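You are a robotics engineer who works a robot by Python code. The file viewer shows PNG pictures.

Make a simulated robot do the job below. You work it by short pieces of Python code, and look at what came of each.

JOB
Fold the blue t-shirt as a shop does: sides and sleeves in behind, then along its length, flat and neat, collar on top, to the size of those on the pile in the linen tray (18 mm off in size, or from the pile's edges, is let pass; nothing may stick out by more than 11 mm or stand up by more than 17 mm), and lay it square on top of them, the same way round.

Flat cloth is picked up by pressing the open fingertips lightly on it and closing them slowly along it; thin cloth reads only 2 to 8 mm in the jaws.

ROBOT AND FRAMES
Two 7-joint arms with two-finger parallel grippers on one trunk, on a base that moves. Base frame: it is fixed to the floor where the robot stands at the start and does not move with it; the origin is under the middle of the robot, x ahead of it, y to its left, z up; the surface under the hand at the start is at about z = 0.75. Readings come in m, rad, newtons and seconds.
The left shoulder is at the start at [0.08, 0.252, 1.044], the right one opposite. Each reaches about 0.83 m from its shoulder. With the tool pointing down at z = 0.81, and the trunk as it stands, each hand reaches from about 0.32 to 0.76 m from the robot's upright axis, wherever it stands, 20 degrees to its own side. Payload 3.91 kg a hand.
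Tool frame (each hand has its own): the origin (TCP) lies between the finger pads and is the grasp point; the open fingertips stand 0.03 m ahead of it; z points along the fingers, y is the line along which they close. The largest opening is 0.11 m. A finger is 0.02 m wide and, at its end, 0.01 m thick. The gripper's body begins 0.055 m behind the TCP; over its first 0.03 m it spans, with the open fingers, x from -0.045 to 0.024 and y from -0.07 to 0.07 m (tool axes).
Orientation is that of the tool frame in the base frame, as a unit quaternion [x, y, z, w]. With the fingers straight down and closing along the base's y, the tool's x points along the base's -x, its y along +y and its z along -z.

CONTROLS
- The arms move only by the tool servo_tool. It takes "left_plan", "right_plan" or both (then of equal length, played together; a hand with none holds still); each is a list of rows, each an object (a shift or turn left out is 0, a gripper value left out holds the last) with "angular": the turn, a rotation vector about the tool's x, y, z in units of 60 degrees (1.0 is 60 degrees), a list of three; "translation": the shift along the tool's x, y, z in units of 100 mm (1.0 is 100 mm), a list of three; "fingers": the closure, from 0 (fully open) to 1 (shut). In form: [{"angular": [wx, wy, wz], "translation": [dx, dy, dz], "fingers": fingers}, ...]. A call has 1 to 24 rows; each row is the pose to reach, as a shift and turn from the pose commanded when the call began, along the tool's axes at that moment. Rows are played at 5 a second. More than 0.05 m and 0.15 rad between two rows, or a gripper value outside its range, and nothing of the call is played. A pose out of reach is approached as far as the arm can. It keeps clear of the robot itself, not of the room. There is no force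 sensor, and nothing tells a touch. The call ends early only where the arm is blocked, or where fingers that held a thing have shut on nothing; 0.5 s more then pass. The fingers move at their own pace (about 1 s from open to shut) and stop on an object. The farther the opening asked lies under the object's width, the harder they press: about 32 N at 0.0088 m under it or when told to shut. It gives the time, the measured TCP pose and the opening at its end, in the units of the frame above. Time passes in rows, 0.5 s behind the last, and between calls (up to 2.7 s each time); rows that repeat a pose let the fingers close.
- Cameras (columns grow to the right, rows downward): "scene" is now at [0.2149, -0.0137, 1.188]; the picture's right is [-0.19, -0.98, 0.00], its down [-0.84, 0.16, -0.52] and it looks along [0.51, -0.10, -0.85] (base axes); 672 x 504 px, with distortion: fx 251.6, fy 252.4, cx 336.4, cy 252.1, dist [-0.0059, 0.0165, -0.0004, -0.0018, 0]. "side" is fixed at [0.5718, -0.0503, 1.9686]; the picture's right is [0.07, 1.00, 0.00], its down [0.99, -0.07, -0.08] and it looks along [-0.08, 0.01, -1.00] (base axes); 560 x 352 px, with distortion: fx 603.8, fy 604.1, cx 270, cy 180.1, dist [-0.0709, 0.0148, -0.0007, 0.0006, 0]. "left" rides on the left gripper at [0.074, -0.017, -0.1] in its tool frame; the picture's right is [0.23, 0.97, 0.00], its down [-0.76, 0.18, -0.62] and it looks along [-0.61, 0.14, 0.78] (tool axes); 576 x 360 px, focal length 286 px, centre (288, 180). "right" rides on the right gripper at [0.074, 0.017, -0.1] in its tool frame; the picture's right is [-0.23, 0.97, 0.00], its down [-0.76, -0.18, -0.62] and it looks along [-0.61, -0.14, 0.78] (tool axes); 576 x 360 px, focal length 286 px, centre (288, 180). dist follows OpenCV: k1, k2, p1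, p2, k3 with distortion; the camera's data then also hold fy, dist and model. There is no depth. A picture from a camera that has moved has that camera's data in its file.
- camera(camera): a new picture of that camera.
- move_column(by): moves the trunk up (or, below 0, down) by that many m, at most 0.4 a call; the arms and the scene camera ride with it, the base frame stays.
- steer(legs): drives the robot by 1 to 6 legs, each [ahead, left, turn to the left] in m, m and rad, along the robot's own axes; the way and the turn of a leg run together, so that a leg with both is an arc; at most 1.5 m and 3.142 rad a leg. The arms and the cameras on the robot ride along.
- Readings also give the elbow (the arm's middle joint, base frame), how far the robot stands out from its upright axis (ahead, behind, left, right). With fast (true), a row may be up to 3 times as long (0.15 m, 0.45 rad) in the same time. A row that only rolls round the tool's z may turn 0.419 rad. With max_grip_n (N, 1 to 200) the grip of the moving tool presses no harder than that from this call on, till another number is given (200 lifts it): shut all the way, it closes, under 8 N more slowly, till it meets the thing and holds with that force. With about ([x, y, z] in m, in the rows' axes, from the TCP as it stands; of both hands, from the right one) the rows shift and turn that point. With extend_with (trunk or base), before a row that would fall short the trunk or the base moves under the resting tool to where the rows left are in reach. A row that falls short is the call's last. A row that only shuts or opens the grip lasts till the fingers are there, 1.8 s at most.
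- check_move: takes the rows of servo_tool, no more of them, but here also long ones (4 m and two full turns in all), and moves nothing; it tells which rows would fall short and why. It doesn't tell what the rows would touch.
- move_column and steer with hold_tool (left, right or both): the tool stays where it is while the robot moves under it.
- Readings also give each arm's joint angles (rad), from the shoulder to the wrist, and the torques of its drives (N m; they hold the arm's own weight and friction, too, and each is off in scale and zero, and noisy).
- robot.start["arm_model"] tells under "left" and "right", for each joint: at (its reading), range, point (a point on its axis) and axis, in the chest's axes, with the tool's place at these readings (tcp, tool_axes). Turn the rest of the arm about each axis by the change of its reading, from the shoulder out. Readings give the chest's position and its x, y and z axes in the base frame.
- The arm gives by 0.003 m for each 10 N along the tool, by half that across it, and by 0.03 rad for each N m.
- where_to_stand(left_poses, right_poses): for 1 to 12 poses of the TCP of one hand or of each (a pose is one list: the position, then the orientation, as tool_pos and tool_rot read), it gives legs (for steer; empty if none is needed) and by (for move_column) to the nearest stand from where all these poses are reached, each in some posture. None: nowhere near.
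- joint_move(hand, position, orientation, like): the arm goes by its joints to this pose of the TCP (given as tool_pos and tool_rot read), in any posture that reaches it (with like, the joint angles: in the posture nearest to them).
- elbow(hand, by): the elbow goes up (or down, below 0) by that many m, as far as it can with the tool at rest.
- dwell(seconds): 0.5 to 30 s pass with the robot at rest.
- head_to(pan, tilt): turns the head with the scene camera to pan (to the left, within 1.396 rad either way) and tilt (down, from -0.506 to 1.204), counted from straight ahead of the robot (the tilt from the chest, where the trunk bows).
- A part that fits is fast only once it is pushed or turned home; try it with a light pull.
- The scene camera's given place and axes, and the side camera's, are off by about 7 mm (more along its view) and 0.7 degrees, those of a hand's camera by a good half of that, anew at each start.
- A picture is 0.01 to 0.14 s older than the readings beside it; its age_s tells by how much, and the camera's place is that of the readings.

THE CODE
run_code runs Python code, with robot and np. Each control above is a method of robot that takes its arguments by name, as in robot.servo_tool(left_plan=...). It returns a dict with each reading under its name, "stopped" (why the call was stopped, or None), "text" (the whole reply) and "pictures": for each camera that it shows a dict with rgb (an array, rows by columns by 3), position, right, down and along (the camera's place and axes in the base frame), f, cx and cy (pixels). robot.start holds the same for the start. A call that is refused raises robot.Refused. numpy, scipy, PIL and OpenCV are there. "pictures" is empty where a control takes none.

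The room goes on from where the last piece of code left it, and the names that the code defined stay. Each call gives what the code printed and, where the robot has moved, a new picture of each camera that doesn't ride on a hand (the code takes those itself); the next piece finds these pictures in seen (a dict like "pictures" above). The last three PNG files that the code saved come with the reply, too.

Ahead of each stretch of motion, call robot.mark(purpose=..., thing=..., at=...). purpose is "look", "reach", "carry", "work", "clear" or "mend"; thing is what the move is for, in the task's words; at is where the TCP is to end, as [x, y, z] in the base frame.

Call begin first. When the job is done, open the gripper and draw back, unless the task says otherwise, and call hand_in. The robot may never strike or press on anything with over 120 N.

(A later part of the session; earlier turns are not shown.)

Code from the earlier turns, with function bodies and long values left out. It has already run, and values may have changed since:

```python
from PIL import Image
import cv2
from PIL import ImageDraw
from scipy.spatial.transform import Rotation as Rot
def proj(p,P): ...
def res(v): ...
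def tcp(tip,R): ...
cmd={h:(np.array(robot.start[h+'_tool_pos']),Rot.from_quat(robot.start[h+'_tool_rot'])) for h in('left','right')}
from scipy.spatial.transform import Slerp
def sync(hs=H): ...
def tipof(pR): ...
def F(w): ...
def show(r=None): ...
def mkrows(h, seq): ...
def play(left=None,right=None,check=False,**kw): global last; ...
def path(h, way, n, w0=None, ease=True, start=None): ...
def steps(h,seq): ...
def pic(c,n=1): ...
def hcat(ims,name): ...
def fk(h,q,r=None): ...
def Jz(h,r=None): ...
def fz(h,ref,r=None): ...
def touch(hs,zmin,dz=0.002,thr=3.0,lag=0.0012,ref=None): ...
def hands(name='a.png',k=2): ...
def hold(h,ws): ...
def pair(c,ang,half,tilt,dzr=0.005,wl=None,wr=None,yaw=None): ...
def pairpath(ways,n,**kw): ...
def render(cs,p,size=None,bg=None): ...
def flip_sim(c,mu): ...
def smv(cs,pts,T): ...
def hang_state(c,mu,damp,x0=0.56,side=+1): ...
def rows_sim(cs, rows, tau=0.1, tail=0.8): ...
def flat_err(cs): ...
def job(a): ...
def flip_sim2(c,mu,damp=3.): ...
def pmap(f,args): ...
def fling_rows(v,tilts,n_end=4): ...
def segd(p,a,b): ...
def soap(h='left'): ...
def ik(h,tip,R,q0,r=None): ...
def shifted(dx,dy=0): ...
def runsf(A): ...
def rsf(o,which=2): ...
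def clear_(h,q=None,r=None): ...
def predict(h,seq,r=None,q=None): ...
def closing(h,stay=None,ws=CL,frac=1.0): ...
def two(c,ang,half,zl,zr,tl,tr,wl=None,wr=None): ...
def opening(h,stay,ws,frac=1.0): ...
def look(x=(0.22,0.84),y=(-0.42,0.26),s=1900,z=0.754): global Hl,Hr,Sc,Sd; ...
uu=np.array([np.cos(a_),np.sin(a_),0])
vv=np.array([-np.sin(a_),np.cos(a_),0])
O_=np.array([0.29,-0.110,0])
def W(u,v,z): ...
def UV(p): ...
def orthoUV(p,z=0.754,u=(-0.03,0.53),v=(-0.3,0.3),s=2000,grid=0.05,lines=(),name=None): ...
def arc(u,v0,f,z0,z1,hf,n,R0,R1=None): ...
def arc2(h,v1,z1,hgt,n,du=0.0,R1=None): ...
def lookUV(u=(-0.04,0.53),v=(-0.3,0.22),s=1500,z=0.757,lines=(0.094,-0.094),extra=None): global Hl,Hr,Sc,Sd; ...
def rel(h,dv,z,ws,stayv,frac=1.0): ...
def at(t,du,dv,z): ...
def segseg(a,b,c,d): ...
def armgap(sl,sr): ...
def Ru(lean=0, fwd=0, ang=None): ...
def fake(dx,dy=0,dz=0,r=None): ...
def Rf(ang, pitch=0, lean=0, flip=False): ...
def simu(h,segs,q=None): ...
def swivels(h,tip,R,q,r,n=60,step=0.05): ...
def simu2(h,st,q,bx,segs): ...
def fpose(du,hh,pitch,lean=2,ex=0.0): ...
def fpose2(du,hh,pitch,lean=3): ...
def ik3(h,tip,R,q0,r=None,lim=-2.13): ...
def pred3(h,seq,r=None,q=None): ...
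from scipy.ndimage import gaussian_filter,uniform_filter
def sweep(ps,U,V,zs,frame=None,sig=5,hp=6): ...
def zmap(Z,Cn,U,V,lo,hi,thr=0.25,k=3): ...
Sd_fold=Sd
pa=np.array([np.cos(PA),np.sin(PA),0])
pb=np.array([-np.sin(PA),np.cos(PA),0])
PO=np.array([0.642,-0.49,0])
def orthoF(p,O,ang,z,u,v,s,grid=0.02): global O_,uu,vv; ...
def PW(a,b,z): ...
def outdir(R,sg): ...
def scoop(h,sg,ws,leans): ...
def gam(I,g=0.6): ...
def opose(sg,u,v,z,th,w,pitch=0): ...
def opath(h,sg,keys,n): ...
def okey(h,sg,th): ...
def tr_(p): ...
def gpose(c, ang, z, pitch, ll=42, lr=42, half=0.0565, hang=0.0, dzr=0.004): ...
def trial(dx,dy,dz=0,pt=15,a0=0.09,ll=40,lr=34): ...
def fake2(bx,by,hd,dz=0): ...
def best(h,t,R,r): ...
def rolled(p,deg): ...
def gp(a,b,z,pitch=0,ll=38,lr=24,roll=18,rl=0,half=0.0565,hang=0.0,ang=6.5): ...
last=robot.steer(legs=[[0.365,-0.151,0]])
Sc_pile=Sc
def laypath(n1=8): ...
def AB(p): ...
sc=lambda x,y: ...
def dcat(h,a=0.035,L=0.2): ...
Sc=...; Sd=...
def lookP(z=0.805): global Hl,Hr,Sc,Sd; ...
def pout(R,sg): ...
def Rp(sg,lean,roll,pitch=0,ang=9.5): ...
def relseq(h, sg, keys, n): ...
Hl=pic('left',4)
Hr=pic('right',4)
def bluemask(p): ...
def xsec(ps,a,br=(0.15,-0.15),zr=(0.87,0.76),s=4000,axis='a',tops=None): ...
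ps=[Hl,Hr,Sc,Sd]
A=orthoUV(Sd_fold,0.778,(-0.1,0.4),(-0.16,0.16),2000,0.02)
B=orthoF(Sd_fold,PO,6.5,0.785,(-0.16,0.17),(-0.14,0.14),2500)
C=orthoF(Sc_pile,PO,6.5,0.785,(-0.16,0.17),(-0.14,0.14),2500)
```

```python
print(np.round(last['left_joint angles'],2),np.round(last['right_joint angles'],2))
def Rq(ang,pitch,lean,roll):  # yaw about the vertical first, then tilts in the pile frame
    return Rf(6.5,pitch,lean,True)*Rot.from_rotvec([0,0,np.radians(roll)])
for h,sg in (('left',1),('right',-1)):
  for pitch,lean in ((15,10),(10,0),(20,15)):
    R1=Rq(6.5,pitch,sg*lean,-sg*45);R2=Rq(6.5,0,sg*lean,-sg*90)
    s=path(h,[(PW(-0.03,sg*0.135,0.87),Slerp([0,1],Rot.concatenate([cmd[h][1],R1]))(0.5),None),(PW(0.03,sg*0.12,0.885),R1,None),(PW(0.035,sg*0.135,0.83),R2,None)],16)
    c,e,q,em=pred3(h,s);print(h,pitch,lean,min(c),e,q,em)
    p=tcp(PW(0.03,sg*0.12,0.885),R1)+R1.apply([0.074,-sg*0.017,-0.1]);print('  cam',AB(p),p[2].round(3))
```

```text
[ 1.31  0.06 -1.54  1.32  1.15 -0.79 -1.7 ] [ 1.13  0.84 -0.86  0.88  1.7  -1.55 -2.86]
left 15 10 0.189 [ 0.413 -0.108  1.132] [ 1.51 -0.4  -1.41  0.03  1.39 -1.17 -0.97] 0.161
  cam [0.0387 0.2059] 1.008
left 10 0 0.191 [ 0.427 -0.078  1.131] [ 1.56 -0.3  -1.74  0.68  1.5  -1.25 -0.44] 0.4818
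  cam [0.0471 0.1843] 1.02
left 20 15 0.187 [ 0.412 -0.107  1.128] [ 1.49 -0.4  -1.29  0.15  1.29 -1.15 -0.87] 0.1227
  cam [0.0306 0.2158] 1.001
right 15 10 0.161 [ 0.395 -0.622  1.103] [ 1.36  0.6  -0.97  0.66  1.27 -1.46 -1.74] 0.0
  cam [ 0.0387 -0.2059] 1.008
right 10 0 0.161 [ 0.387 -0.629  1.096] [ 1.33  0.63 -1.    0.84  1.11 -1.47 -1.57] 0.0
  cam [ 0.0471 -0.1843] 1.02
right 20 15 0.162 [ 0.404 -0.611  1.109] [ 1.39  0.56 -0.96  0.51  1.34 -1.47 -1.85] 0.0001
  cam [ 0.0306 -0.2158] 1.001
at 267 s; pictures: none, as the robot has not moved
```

```python
h='left';sg=1
for lean in (30,40,50):
 for pitch in (10,25):
  for roll in (-90,-60,0,45,75):
    R1=Rq(6.5,pitch,lean,roll)
    s=path(h,[(PW(0.04,0.125,0.87),R1,None),(PW(0.04,0.10,0.815),R1,None)],12)
    c,e,q,em=pred3(h,s)
    p=tcp(PW(0.04,0.125,0.87),R1)+R1.apply([0.074,-sg*0.017,-0.1])
    if em<0.002: print(lean,pitch,roll,min(c),e,q,'cam',AB(p),p[2].round(3))
```

```text
30 10 -90 0.186 [ 0.407 -0.076  1.08 ] [ 1.34 -0.3  -1.28  0.55  1.17 -0.86 -0.77] cam [0.0101 0.2541] 0.941
30 10 -60 0.188 [ 0.41  -0.074  1.084] [ 1.36 -0.29 -1.36  0.55  1.25 -0.84 -1.28] cam [0.0487 0.2529] 0.949
30 10 0 0.192 [ 0.414 -0.074  1.091] [ 1.4  -0.29 -1.48  0.55  1.37 -0.8  -2.32] cam [0.0948 0.2047] 0.985
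30 25 -90 0.184 [ 0.4   -0.04   1.043] [ 1.23 -0.19 -1.3   0.88  0.7  -0.8  -0.48] cam [-0.0074  0.2541] 0.931
30 25 -60 0.186 [ 0.409 -0.037  1.056] [ 1.29 -0.17 -1.42  0.88  0.78 -0.76 -0.94] cam [0.0279 0.2529] 0.949
30 25 0 0.191 [ 0.422 -0.036  1.08 ] [ 1.39 -0.17 -1.64  0.87  0.93 -0.67 -1.87] cam [0.0631 0.2047] 0.996
30 25 45 0.192 [ 0.429 -0.038  1.096] [ 1.46 -0.18 -1.77  0.87  1.02 -0.61 -2.59] cam [0.0422 0.1551] 1.017
40 10 -90 0.185 [ 0.408 -0.044  1.058] [ 1.27 -0.2  -1.24  0.66  1.29 -0.75 -0.9 ] cam [0.0142 0.2652] 0.918
40 10 -60 0.186 [ 0.411 -0.042  1.062] [ 1.3  -0.19 -1.31  0.66  1.35 -0.73 -1.41] cam [0.0527 0.2642] 0.926
40 10 0 0.189 [ 0.415 -0.041  1.069] [ 1.33 -0.18 -1.41  0.66  1.45 -0.69 -2.45] cam [0.0975 0.2216] 0.97
40 25 -90 0.178 [ 0.396 -0.016  1.028] [ 1.18 -0.11 -1.26  0.92  0.85 -0.63 -0.65] cam [0.0026 0.2652] 0.91
40 25 -60 0.185 [ 0.405 -0.012  1.04 ] [ 1.23 -0.1  -1.38  0.92  0.91 -0.59 -1.11] cam [0.0378 0.2642] 0.927
40 25 0 0.188 [ 0.42  -0.01   1.063] [ 1.34 -0.09 -1.59  0.92  1.02 -0.5  -2.03] cam [0.0696 0.2216] 0.982
40 25 45 0.19 [ 0.429 -0.012  1.082] [ 1.42 -0.1  -1.75  0.92  1.1  -0.42 -2.73] cam [0.0453 0.1777] 1.011
40 25 75 0.192 [ 0.443 -0.031  1.129] [ 1.6  -0.17 -2.14  0.92  1.27 -0.23 -3.  ] cam [0.0119 0.1572] 1.014
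50 10 -90 0.184 [ 0.401 -0.03   1.041] [ 1.21 -0.16 -1.17  0.67  1.5  -0.66 -1.16] cam [0.0186 0.2722] 0.894
50 10 -60 0.185 [ 0.403 -0.028  1.043] [ 1.22 -0.15 -1.21  0.67  1.54 -0.65 -1.69] cam [0.0571 0.2712] 0.901
50 10 0 0.187 [ 0.407 -0.027  1.048] [ 1.25 -0.14 -1.28  0.67  1.62 -0.62 -2.73] cam [0.1006 0.2355] 0.952
50 25 -90 0.157 [ 0.392 -0.003  1.019] [ 1.15 -0.07 -1.24  0.89  1.18 -0.48 -1.  ] cam [0.0132 0.2722] 0.887
50 25 -60 0.164 [ 0.398 -0.     1.027] [ 1.19 -0.06 -1.33  0.89  1.23 -0.44 -1.49] cam [0.0484 0.2712] 0.905
50 25 0 0.186 [0.412 0.003 1.045] [ 1.27 -0.05 -1.52  0.89  1.36 -0.35 -2.47] cam [0.0773 0.2355] 0.965
50 25 75 0.19 [ 0.444 -0.028  1.129] [ 1.61 -0.17 -2.3   0.89  0.99  0.08 -2.61] cam [0.0152 0.1815] 1.007
at 267 s; pictures: none, as the robot has not moved
```

```python
Hl0,Hr0=Hl,Hr
RL1=Rq(6.5,20,30,-45);RR1=Rq(6.5,12,5,48)
def mid(h,R,f): return Slerp([0,1],Rot.concatenate([cmd[h][1],R]))(f)
sl=path('left',[(PW(-0.055,0.133,0.855),mid('left',RL1,0.3),0.055),(PW(0.03,0.135,0.875),RL1,0.065)],10)
sr=path('right',[(PW(-0.04,-0.128,0.86),mid('right',RR1,0.3),0.055),(PW(0.045,-0.11,0.885),RR1,0.055)],10)
print(AB(tipof(cmd['left'])),AB(tipof(cmd['right'])))
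print(steps('left',sl),steps('right',sr),pred3('left',sl),pred3('right',sr),armgap(sl,sr))
r=play(sl,sr,check=True)
```

```text
[-0.0728  0.1234] [-0.0556 -0.1233]
(np.float64(0.015), 0.075) (np.float64(0.016), 0.096) ([0.184, 0.184, 0.186, 0.188, 0.191, 0.195, 0.201, 0.207, 0.213, 0.219], array([0.433, 0.02 , 1.08 ]), array([ 1.39,  0.  , -1.42,  1.19,  0.92, -0.93, -1.12]), np.float64(0.0)) ([0.159, 0.168, 0.176, 0.182, 0.185, 0.187, 0.186, 0.184, 0.182, 0.181], array([ 0.357, -0.673,  1.108]), array([ 1.31,  0.79, -1.05,  1.28,  1.04, -1.4 , -2.  ]), np.float64(0.0)) [0.286 0.289 0.291 0.291 0.289 0.285 0.278 0.271 0.264 0.258]
every row is in reach
at 267 s; pictures: scene, side
```

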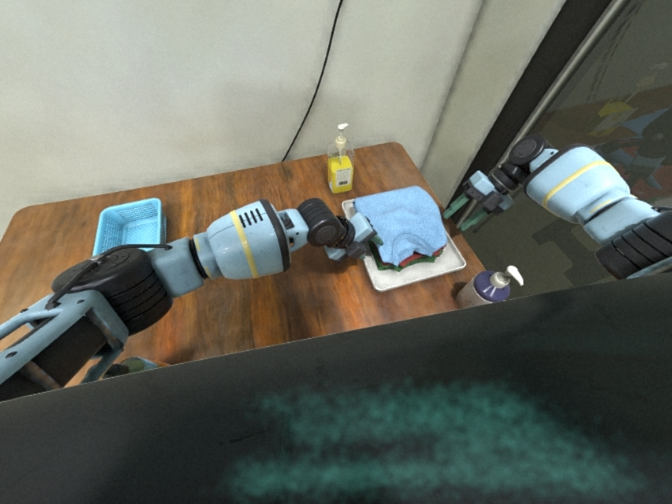

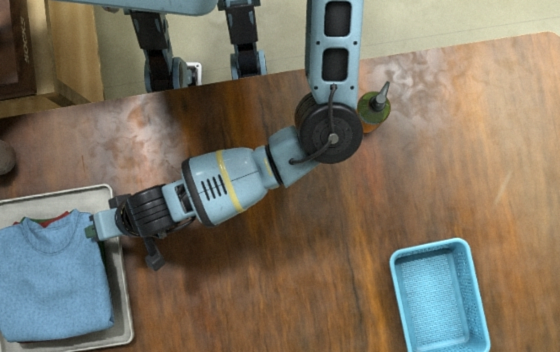

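```python
robot.mark(purpose='reach',thing='side edges of the folded blue t-shirt',at=[float(x) for x in tcp(PW(0.045,-0.11,0.885),RR1)])
r=play(sl,sr);show()
lookP(0.82)
Hl1,Hr1=pic('left',4),pic('right',4);Sc1,Sd1=Sc,Sd
print(AB(Hl1['position']),Hl1['position'][2],AB(Hr1['position']),Hr1['position'][2])
```

```text
t 269.9 stopped None base [0.099, -0.2014, -0.001]
left tip [ 0.654  -0.3519  0.8757] err mm [-2.6  0.6  0.7] rot [-0.002 -0.002  0.001] w 0.0656 elb [0.4341, 0.0221, 1.081] q [1.39, 0.01, -1.43, 1.21, 0.92, -0.93, -1.1] tq [23.19, -5.58, 3.88, 2.32, -0.17, 0.45, -0.11]
right tip [ 0.699  -0.594   0.8853] err mm [-0.2  0.1  0.3] rot [ 0.003 -0.002  0.003] w 0.0547 elb [0.357, -0.674, 1.109] q [1.32, 0.79, -1.06, 1.29, 1.05, -1.4, -2.0] tq [18.54, 3.98, 6.76, 1.53, 0.03, 0.1, 0.14]
[0.0371 0.2617] 0.9706932526579073 [ 0.0516 -0.1652] 1.0176957852249042
at 270 s; pictures: scene, side, c.png, b.png, a.png
```

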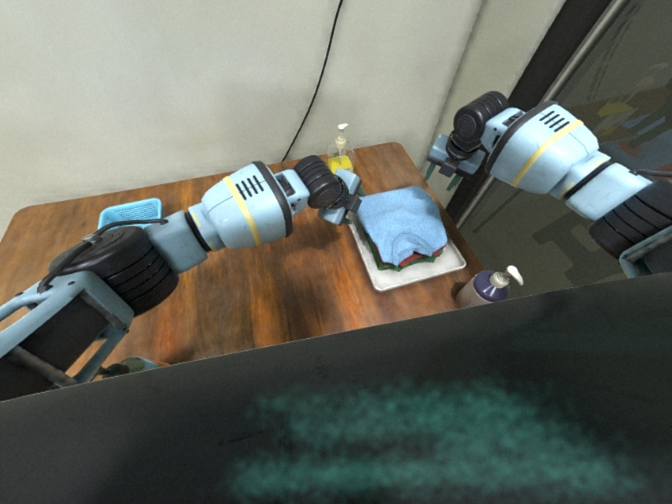

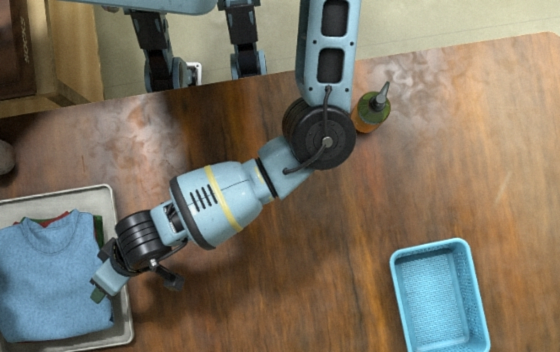

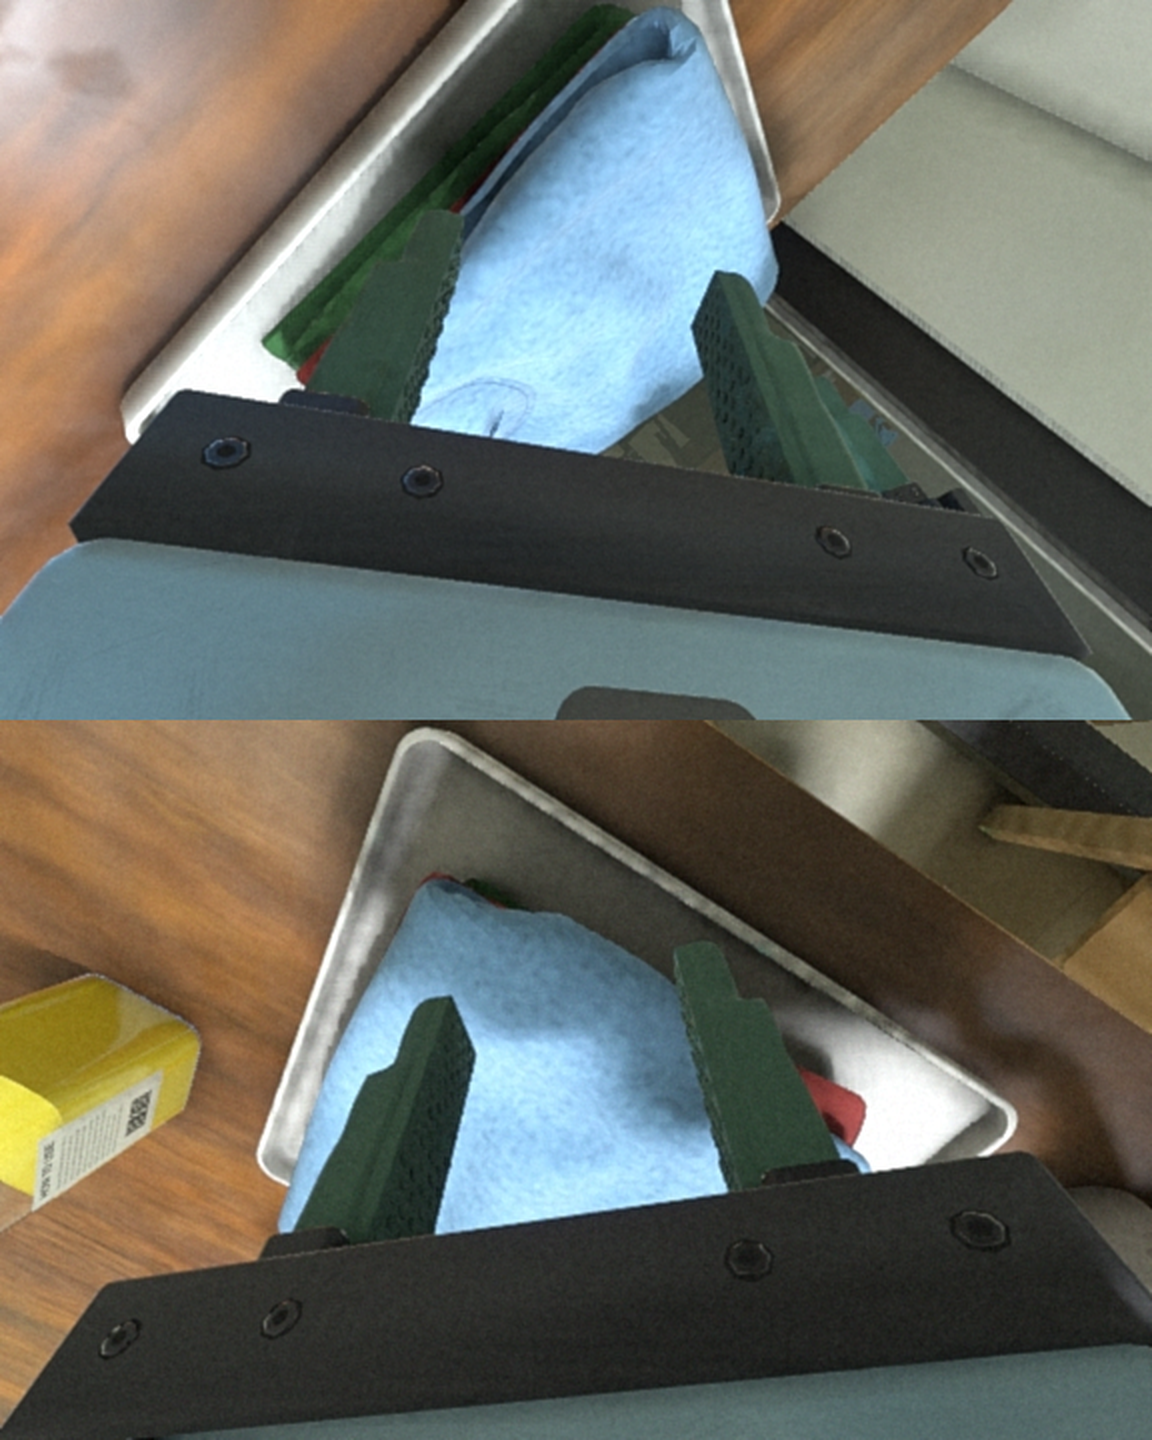

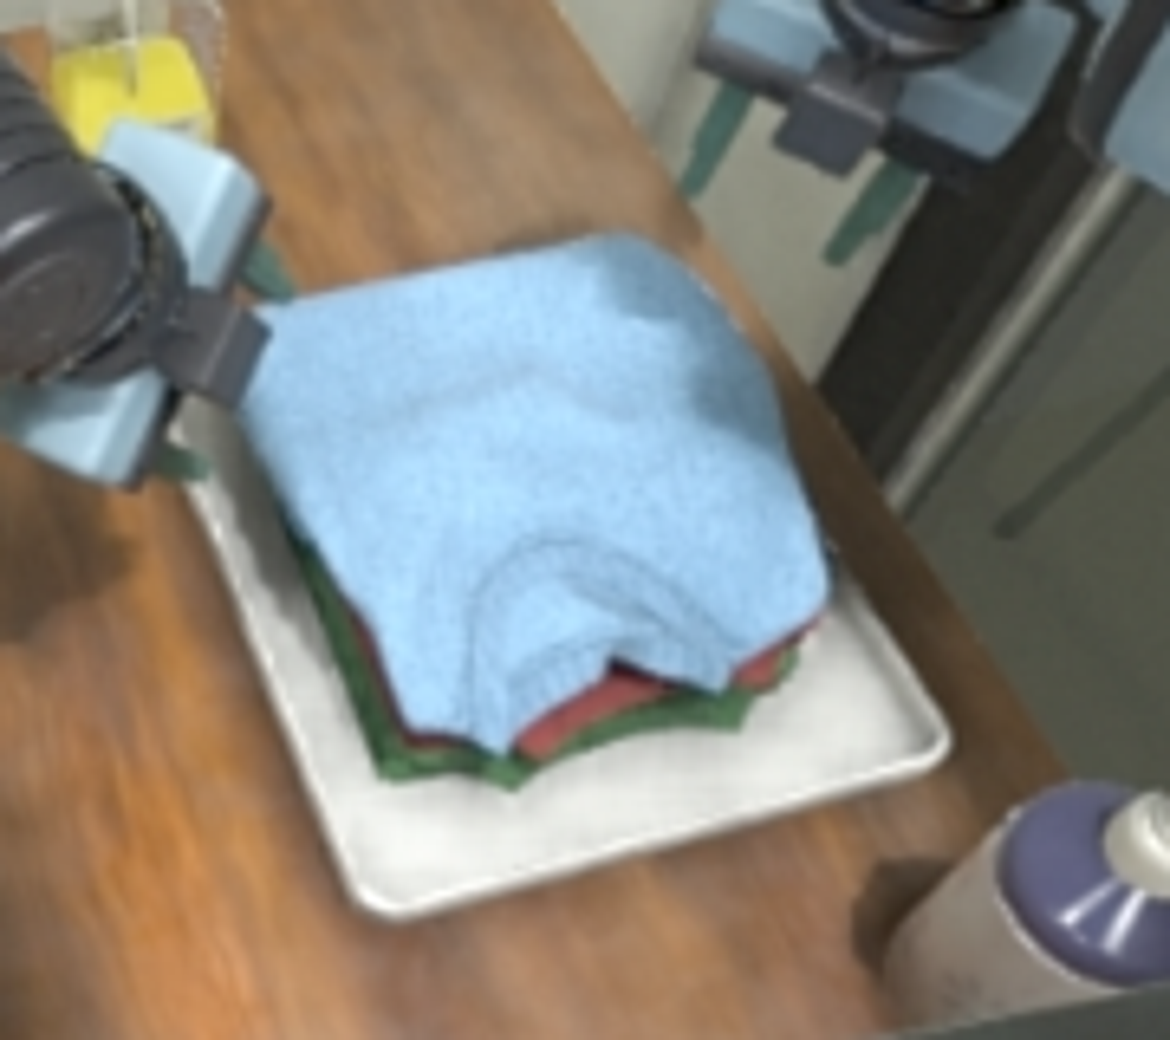

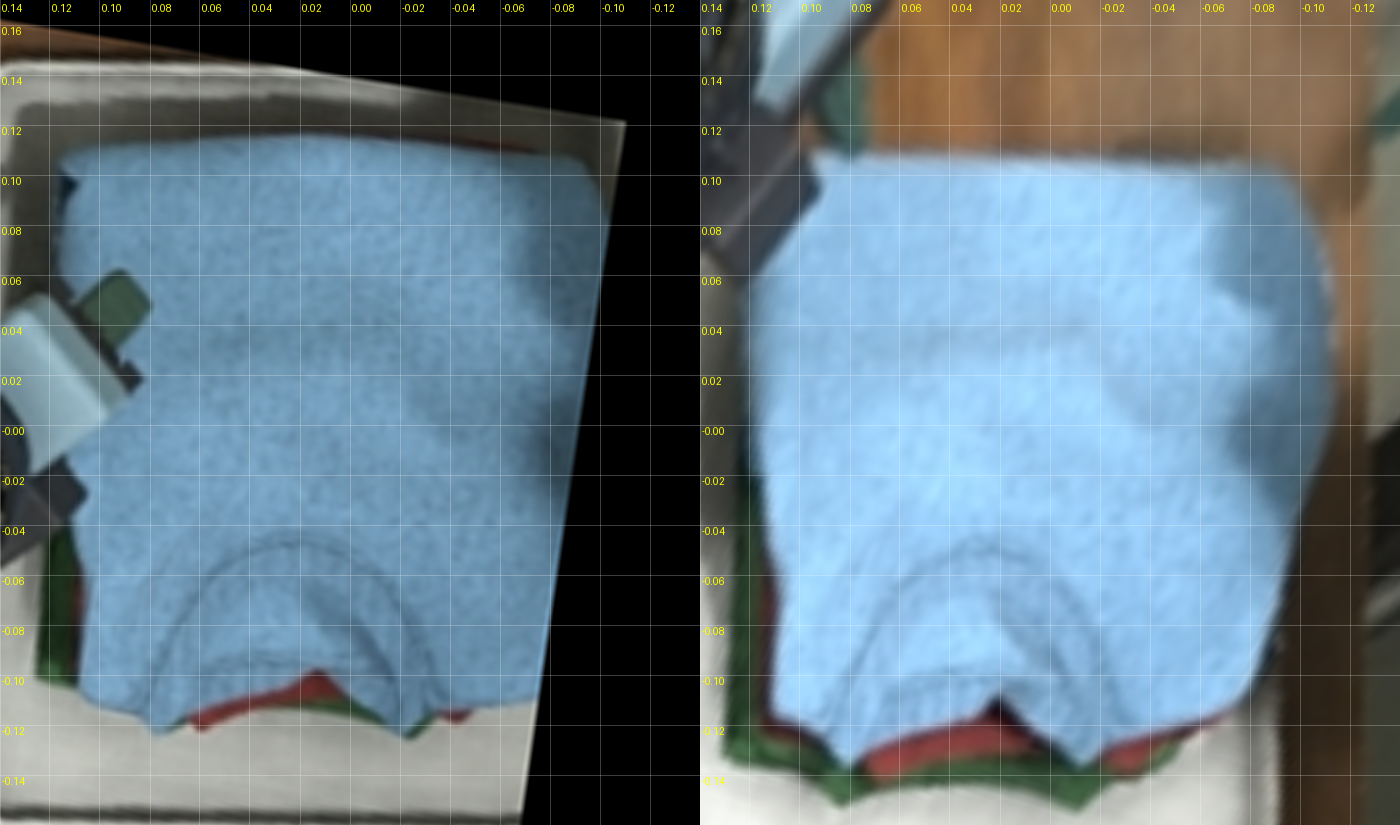

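```python
ps=[Hl1,Hr1,Sc1,Sd1,Hl0,Hr0]
Image.fromarray(np.vstack([xsec(ps,a,zr=(0.86,0.78)) for a in (0.09,0.06,0.03,0.0)])).save('a.png')
hcat([orthoF(dict(p,rgb=gam(p['rgb'],0.7)),PO,6.5,0.82,(-0.16,0.17),(-0.14,0.14),2500) for p in (Hl1,Hr1)],'b.png')
Image.fromarray(np.vstack([gam(Hl1['rgb'][0:200,110:410],0.65),gam(Hr1['rgb'][50:250,140:440],0.65)])).resize((1200,1600),Image.BICUBIC).save('c.png')
print(last['time'] if 'time' in last else list(last.keys())[:6])
```

```text
['stopped', 'text', 'time_s', 'left_tool_pos', 'left_tool_rot', 'left_grip_width']
at 270 s; pictures: a.png, b.png, c.png
```

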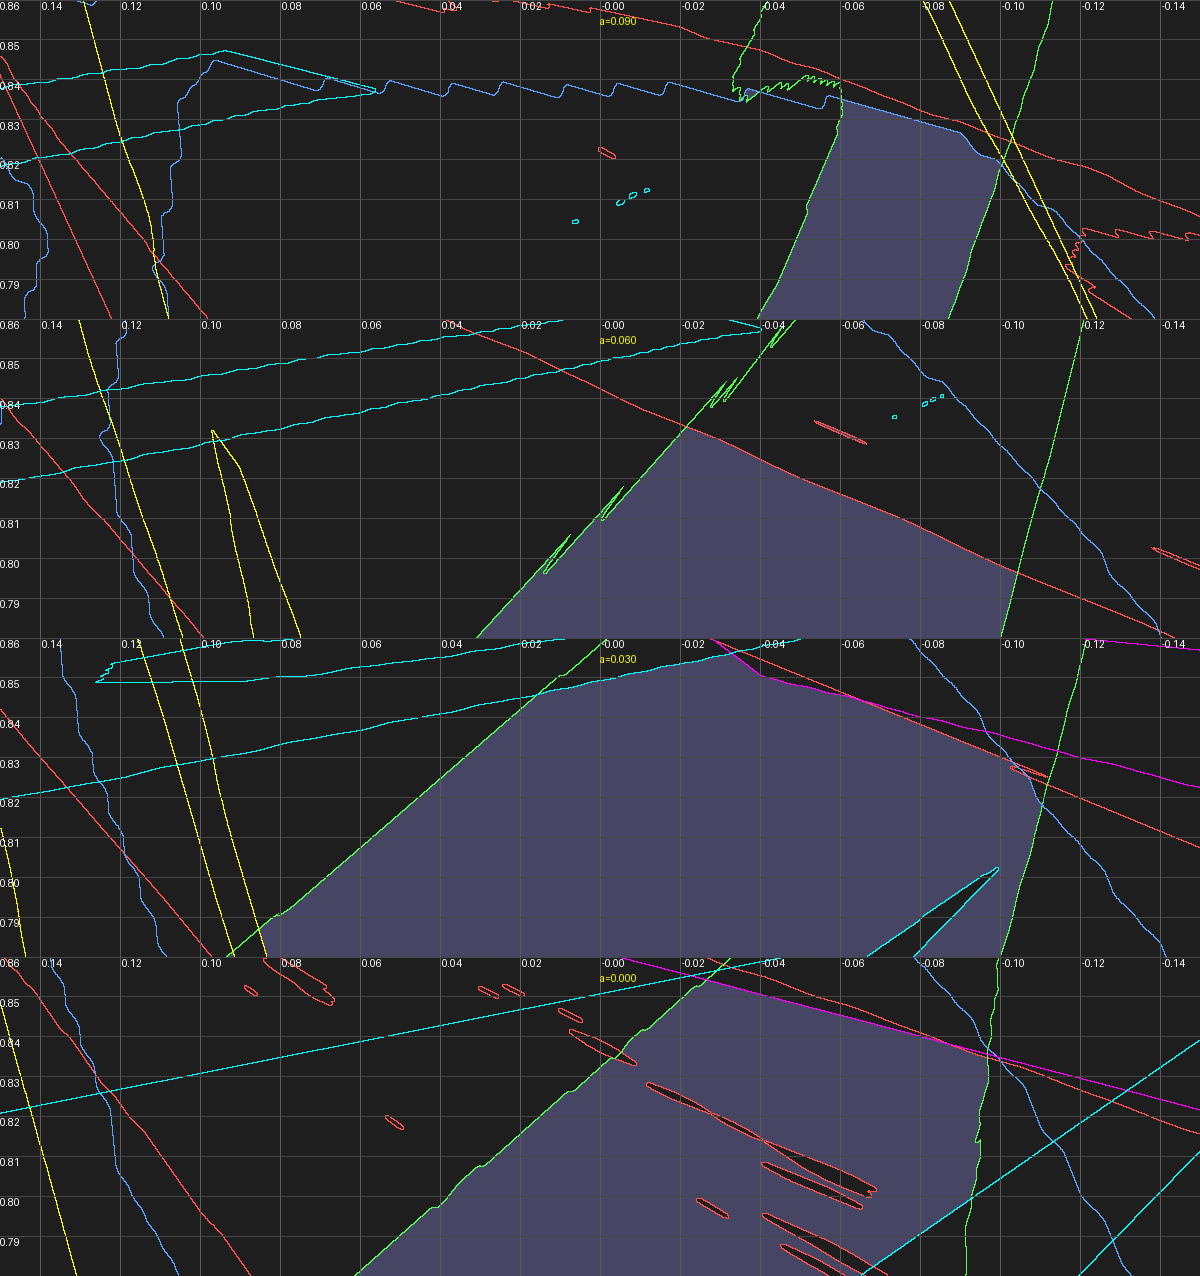

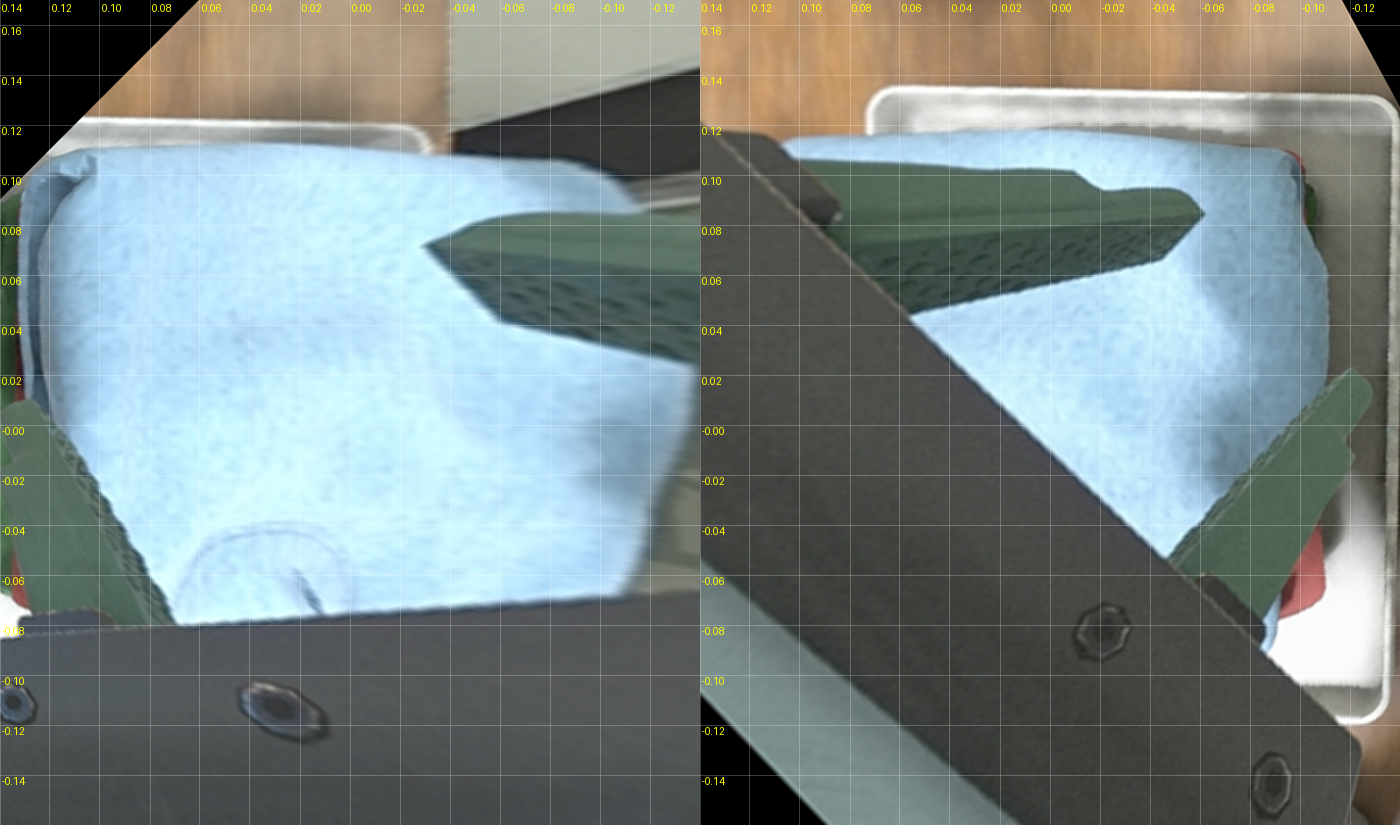

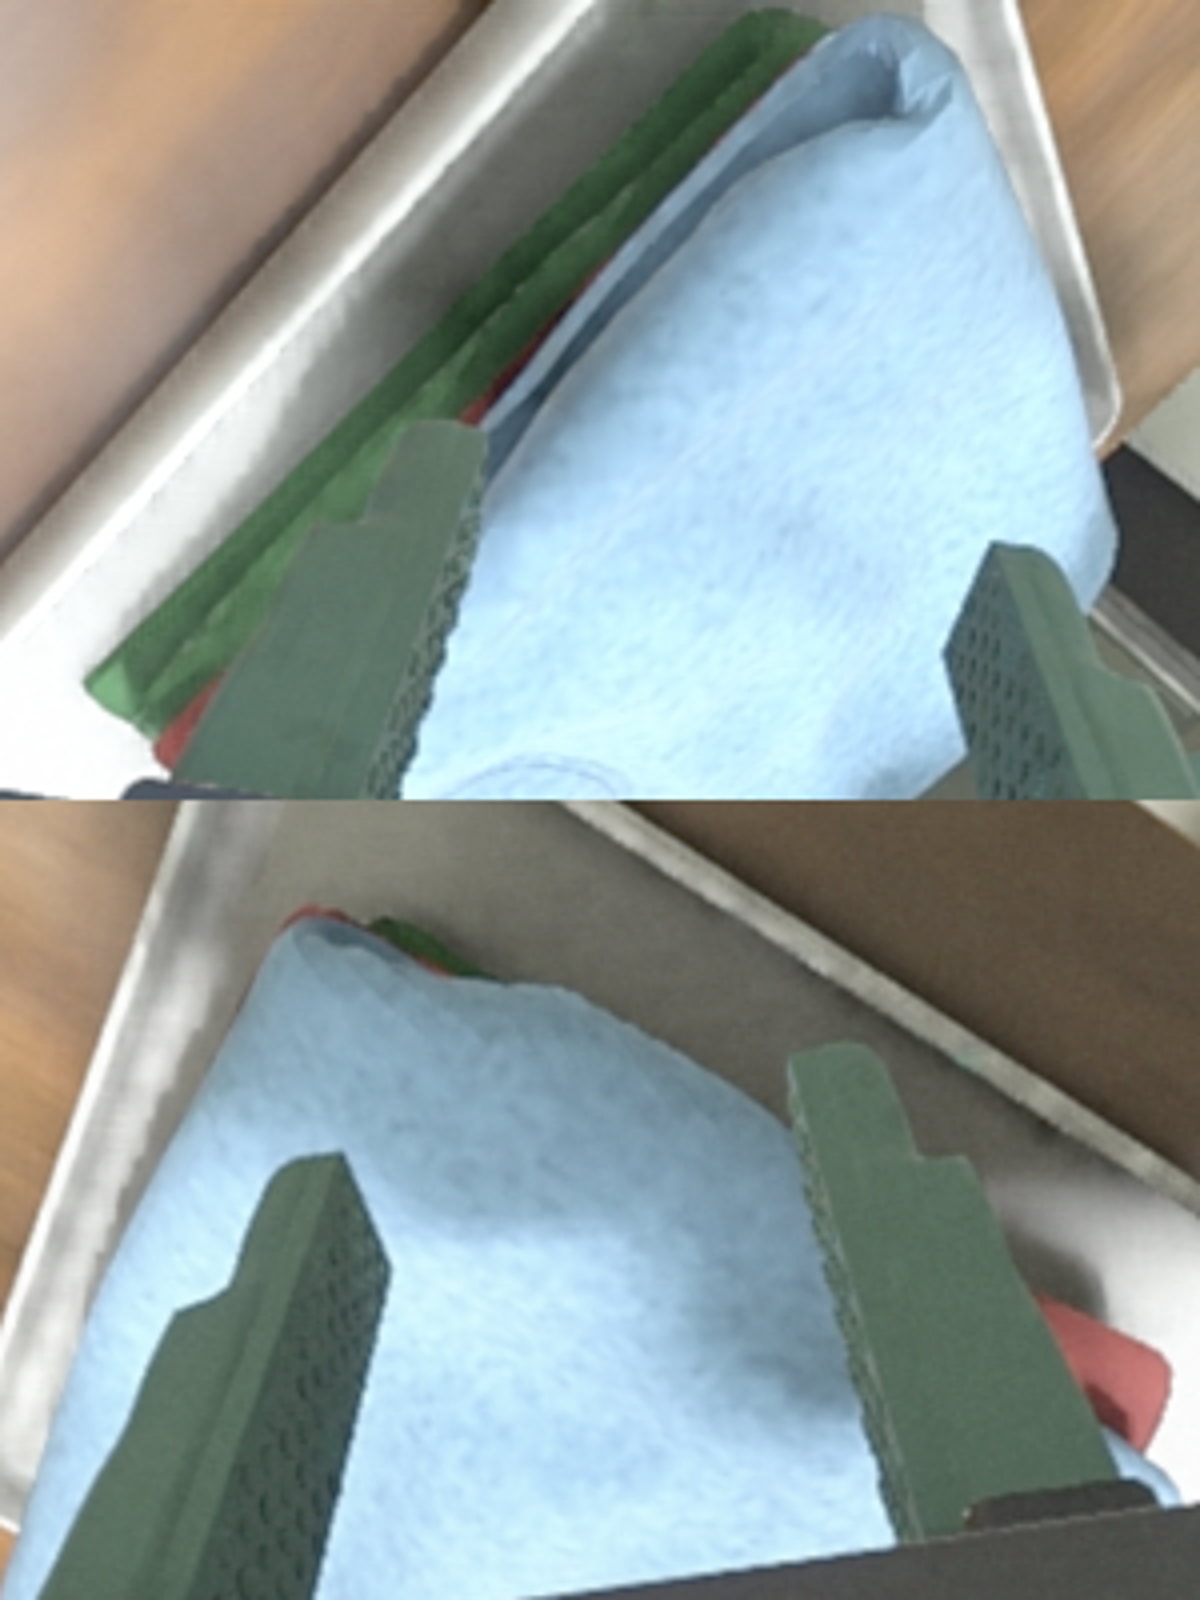

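```python
U=np.arange(0.13,-0.13,-0.001);V=np.arange(0.13,-0.13,-0.001);zs=np.arange(0.785,0.86,0.001)
fr=(np.array([PO[0],PO[1],0]),pa,pb)
outs=[]
for pp in ([Hl1,Hl0],[Hr1,Hr0],[Hl1,Hr1],[Hl1,Sd1],[Hr1,Sd1],[Sc1,Sd1]):
    Z,Cn,_=sweep(pp,U,V,zs,frame=fr,sig=7,hp=4)
    outs.append(np.array(zmap(Z,Cn,U,V,0.795,0.845,thr=0.3,k=2)))
Image.fromarray(np.vstack([np.hstack(outs[:3]),np.hstack(outs[3:])])).save('a.png')
```

```text
at 270 s; pictures: a.png
```

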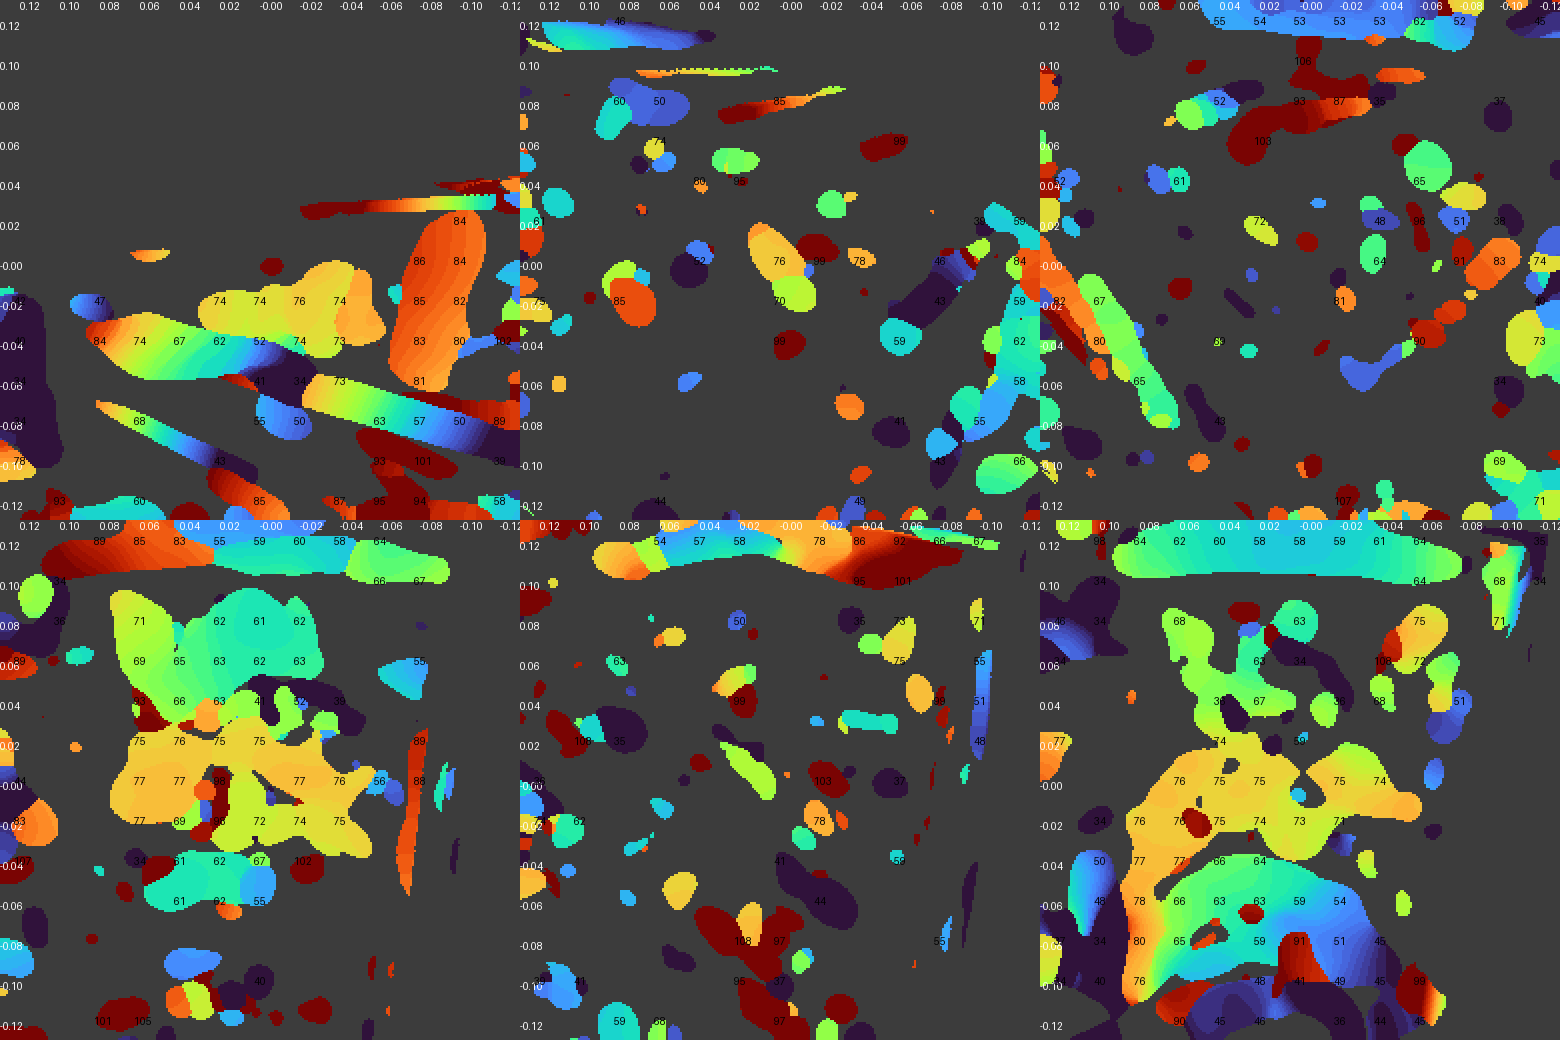

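```python
def corner_tip(a,b,z,R):  # tip centre such that the finger's inner (-x) end corner is at (a,b,z)
    return PW(a,b,z)+R.apply([0.01,0,0])
for lean,pitch in ((33,3),(36,3),(38,0),(35,6)):
    RL2=Rq(6.5,pitch,lean,-90)
    s=path('left',[(corner_tip(0.052,0.128,0.83,RL2),RL2,0.06),(corner_tip(0.055,0.122,0.80,RL2),RL2,0.06),(corner_tip(0.055,0.088,0.797,RL2),RL2,0.06)],14)
    c,e,q,em=pred3('left',s);print(lean,pitch,min(c),e,q,em,'y axis',np.round([RL2.apply([0,1,0])@v for v in (pa,pb,[0,0,1])],3))
RR2=Rq(6.5,0,0,90)
s=path('right',[(corner_tip(0.033,-0.123,0.85,RR2),RR2,0.04),(corner_tip(0.03,-0.12,0.81,RR2),RR2,0.04),(corner_tip(0.03,-0.09,0.799,RR2),RR2,0.04)],14)
print(pred3('right',s),RR2.apply([1,0,0]))
# tray rim in the pile frame
hcat([orthoF(p,PO,6.5,0.768,(-0.2,0.2),(-0.18,0.18),1600) for p in (Sd1,Hr1)],'a.png')
```

```text
33 3 0.203 [ 0.406 -0.049  1.058] [ 1.29 -0.21 -1.48  0.65  1.52 -0.75 -0.82] 0.1436 y axis [ 0.999 -0.     0.052]
36 3 0.202 [ 0.409 -0.033  1.055] [ 1.29 -0.16 -1.45  0.71  1.5  -0.8  -0.8 ] 0.0548 y axis [ 0.999 -0.     0.052]
38 0 0.198 [ 0.408 -0.106  1.115] [ 1.43 -0.4  -1.16  0.03  1.9  -0.95 -1.7 ] 0.0481 y axis [ 1. -0.  0.]
35 6 0.2 [ 0.396 -0.107  1.09 ] [ 1.34 -0.4  -1.24  0.14  1.52 -0.79 -1.19] 0.0393 y axis [ 0.995 -0.     0.105]
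([0.183, 0.183, 0.183, 0.182, 0.182, 0.18, 0.179, 0.177, 0.175, 0.172, 0.164, 0.153, 0.147, 0.143], array([ 0.382, -0.621,  1.077]), array([ 1.26,  0.6 , -1.01,  0.9 ,  1.08, -1.43, -1.48]), np.float64(0.0001)) [ 0.11320321 -0.99357186  0.        ]
at 270 s; pictures: a.png
```

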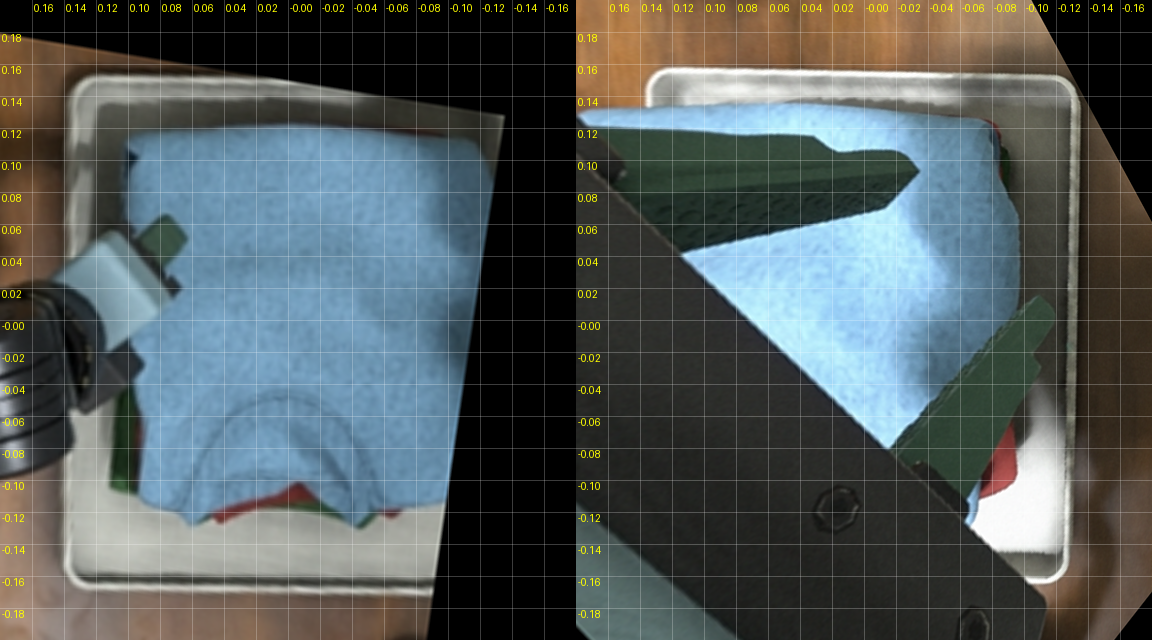

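```python
for lean,pitch in ((35,12),(35,15),(40,10),(40,13),(32,16),(30,18),(45,8)):
    RL2=Rq(6.5,pitch,lean,-90)
    s=path('left',[(corner_tip(0.048,0.130,0.835,RL2),RL2,0.055),(corner_tip(0.05,0.124,0.804,RL2),RL2,0.055),(corner_tip(0.05,0.088,0.801,RL2),RL2,0.055)],14)
    c,e,q,em=pred3('left',s);print(lean,pitch,min(c),e,q,em,'y axis',np.round([RL2.apply([0,1,0])@v for v in (pa,pb,[0,0,1])],3))
```

```text
35 12 0.208 [ 0.395 -0.101  1.081] [ 1.3  -0.39 -1.12  0.3   1.23 -0.73 -1.07] 0.0002 y axis [ 0.978 -0.     0.208]
35 15 0.203 [ 0.397 -0.08   1.065] [ 1.27 -0.31 -1.18  0.47  1.13 -0.71 -0.94] 0.0001 y axis [ 0.966 -0.     0.259]
40 10 0.202 [ 0.395 -0.104  1.086] [ 1.31 -0.4  -1.04  0.19  1.39 -0.72 -1.29] 0.0065 y axis [ 0.985 -0.     0.174]
40 13 0.195 [ 0.396 -0.079  1.063] [ 1.25 -0.31 -1.12  0.42  1.27 -0.69 -1.12] 0.0002 y axis [ 0.974 -0.     0.225]
32 16 0.209 [ 0.396 -0.085  1.068] [ 1.28 -0.33 -1.21  0.47  1.06 -0.74 -0.86] 0.0002 y axis [ 0.961 -0.     0.276]
30 18 0.21 [ 0.396 -0.083  1.066] [ 1.27 -0.32 -1.24  0.52  0.97 -0.75 -0.77] 0.0002 y axis [ 0.951 -0.     0.309]
45 8 0.195 [ 0.397 -0.103  1.088] [ 1.31 -0.4  -0.97  0.1   1.54 -0.73 -1.48] 0.006 y axis [ 0.99  -0.     0.139]
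at 270 s; pictures: none, as the robot has not moved
```

```python
RL2=Rq(6.5,14,35,-90);RR2=Rq(6.5,0,0,90)
sl=path('left',[(corner_tip(0.045,0.130,0.838,RL2),mid('left',RL2,0.85),0.056),(corner_tip(0.05,0.124,0.805,RL2),RL2,0.055)],10)
sr=path('right',[(corner_tip(0.035,-0.123,0.848,RR2),mid('right',RR2,0.85),0.042),(corner_tip(0.03,-0.120,0.809,RR2),RR2,0.04)],10)
print(steps('left',sl),steps('right',sr),pred3('left',sl),pred3('right',sr),armgap(sl,sr))
rr=robot.check_move(left_plan=mkrows('left',sl),right_plan=mkrows('right',sr));print(rr['text'])
if 'every row' in rr['text']:
    robot.mark(purpose='reach',thing='side edges of the folded blue t-shirt',at=[float(x) for x in tcp(sr[-1][0],RR2)])
    r=play(sl,sr);show();lookP(0.81)
    Hl2,Hr2=pic('left',4),pic('right',4)
```

```text
(np.float64(0.017), 0.108) (np.float64(0.02), 0.097) ([0.218, 0.216, 0.213, 0.21, 0.208, 0.206, 0.205, 0.205, 0.21, 0.218], array([ 0.405, -0.023,  1.044]), array([ 1.23, -0.13, -1.21,  0.77,  1.08, -0.79, -0.8 ]), np.float64(0.0002)) ([0.183, 0.183, 0.182, 0.181, 0.179, 0.176, 0.173, 0.17, 0.162, 0.153], array([ 0.383, -0.626,  1.086]), array([ 1.29,  0.62, -1.  ,  0.84,  1.09, -1.43, -1.56]), np.float64(0.0001)) [0.263 0.269 0.275 0.28  0.284 0.286 0.288 0.288 0.285 0.28 ]
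every row is in reach
t 272.4 stopped None base [0.0991, -0.2014, -0.001]
left tip [ 0.6759 -0.3525  0.8004] err mm [-2.2  0.4  0.9] rot [-0.004  0.     0.002] w 0.0557 elb [0.404, -0.0201, 1.0413] q [1.22, -0.12, -1.19, 0.79, 1.05, -0.8, -0.79] tq [22.88, -7.48, 2.12, 3.77, 0.25, 0.42, -0.1]
right tip [ 0.6863 -0.6161  0.8092] err mm [-0.3 -0.3  0.2] rot [-0.001 -0.004 -0.003] w 0.0416 elb [0.3822, -0.627, 1.0839] q [1.28, 0.62, -0.98, 0.85, 1.08, -1.44, -1.56] tq [19.97, 3.73, 4.62, 2.05, 0.16, -0.03, 0.19]
at 272 s; pictures: scene, side, c.png, b.png, a.png
```

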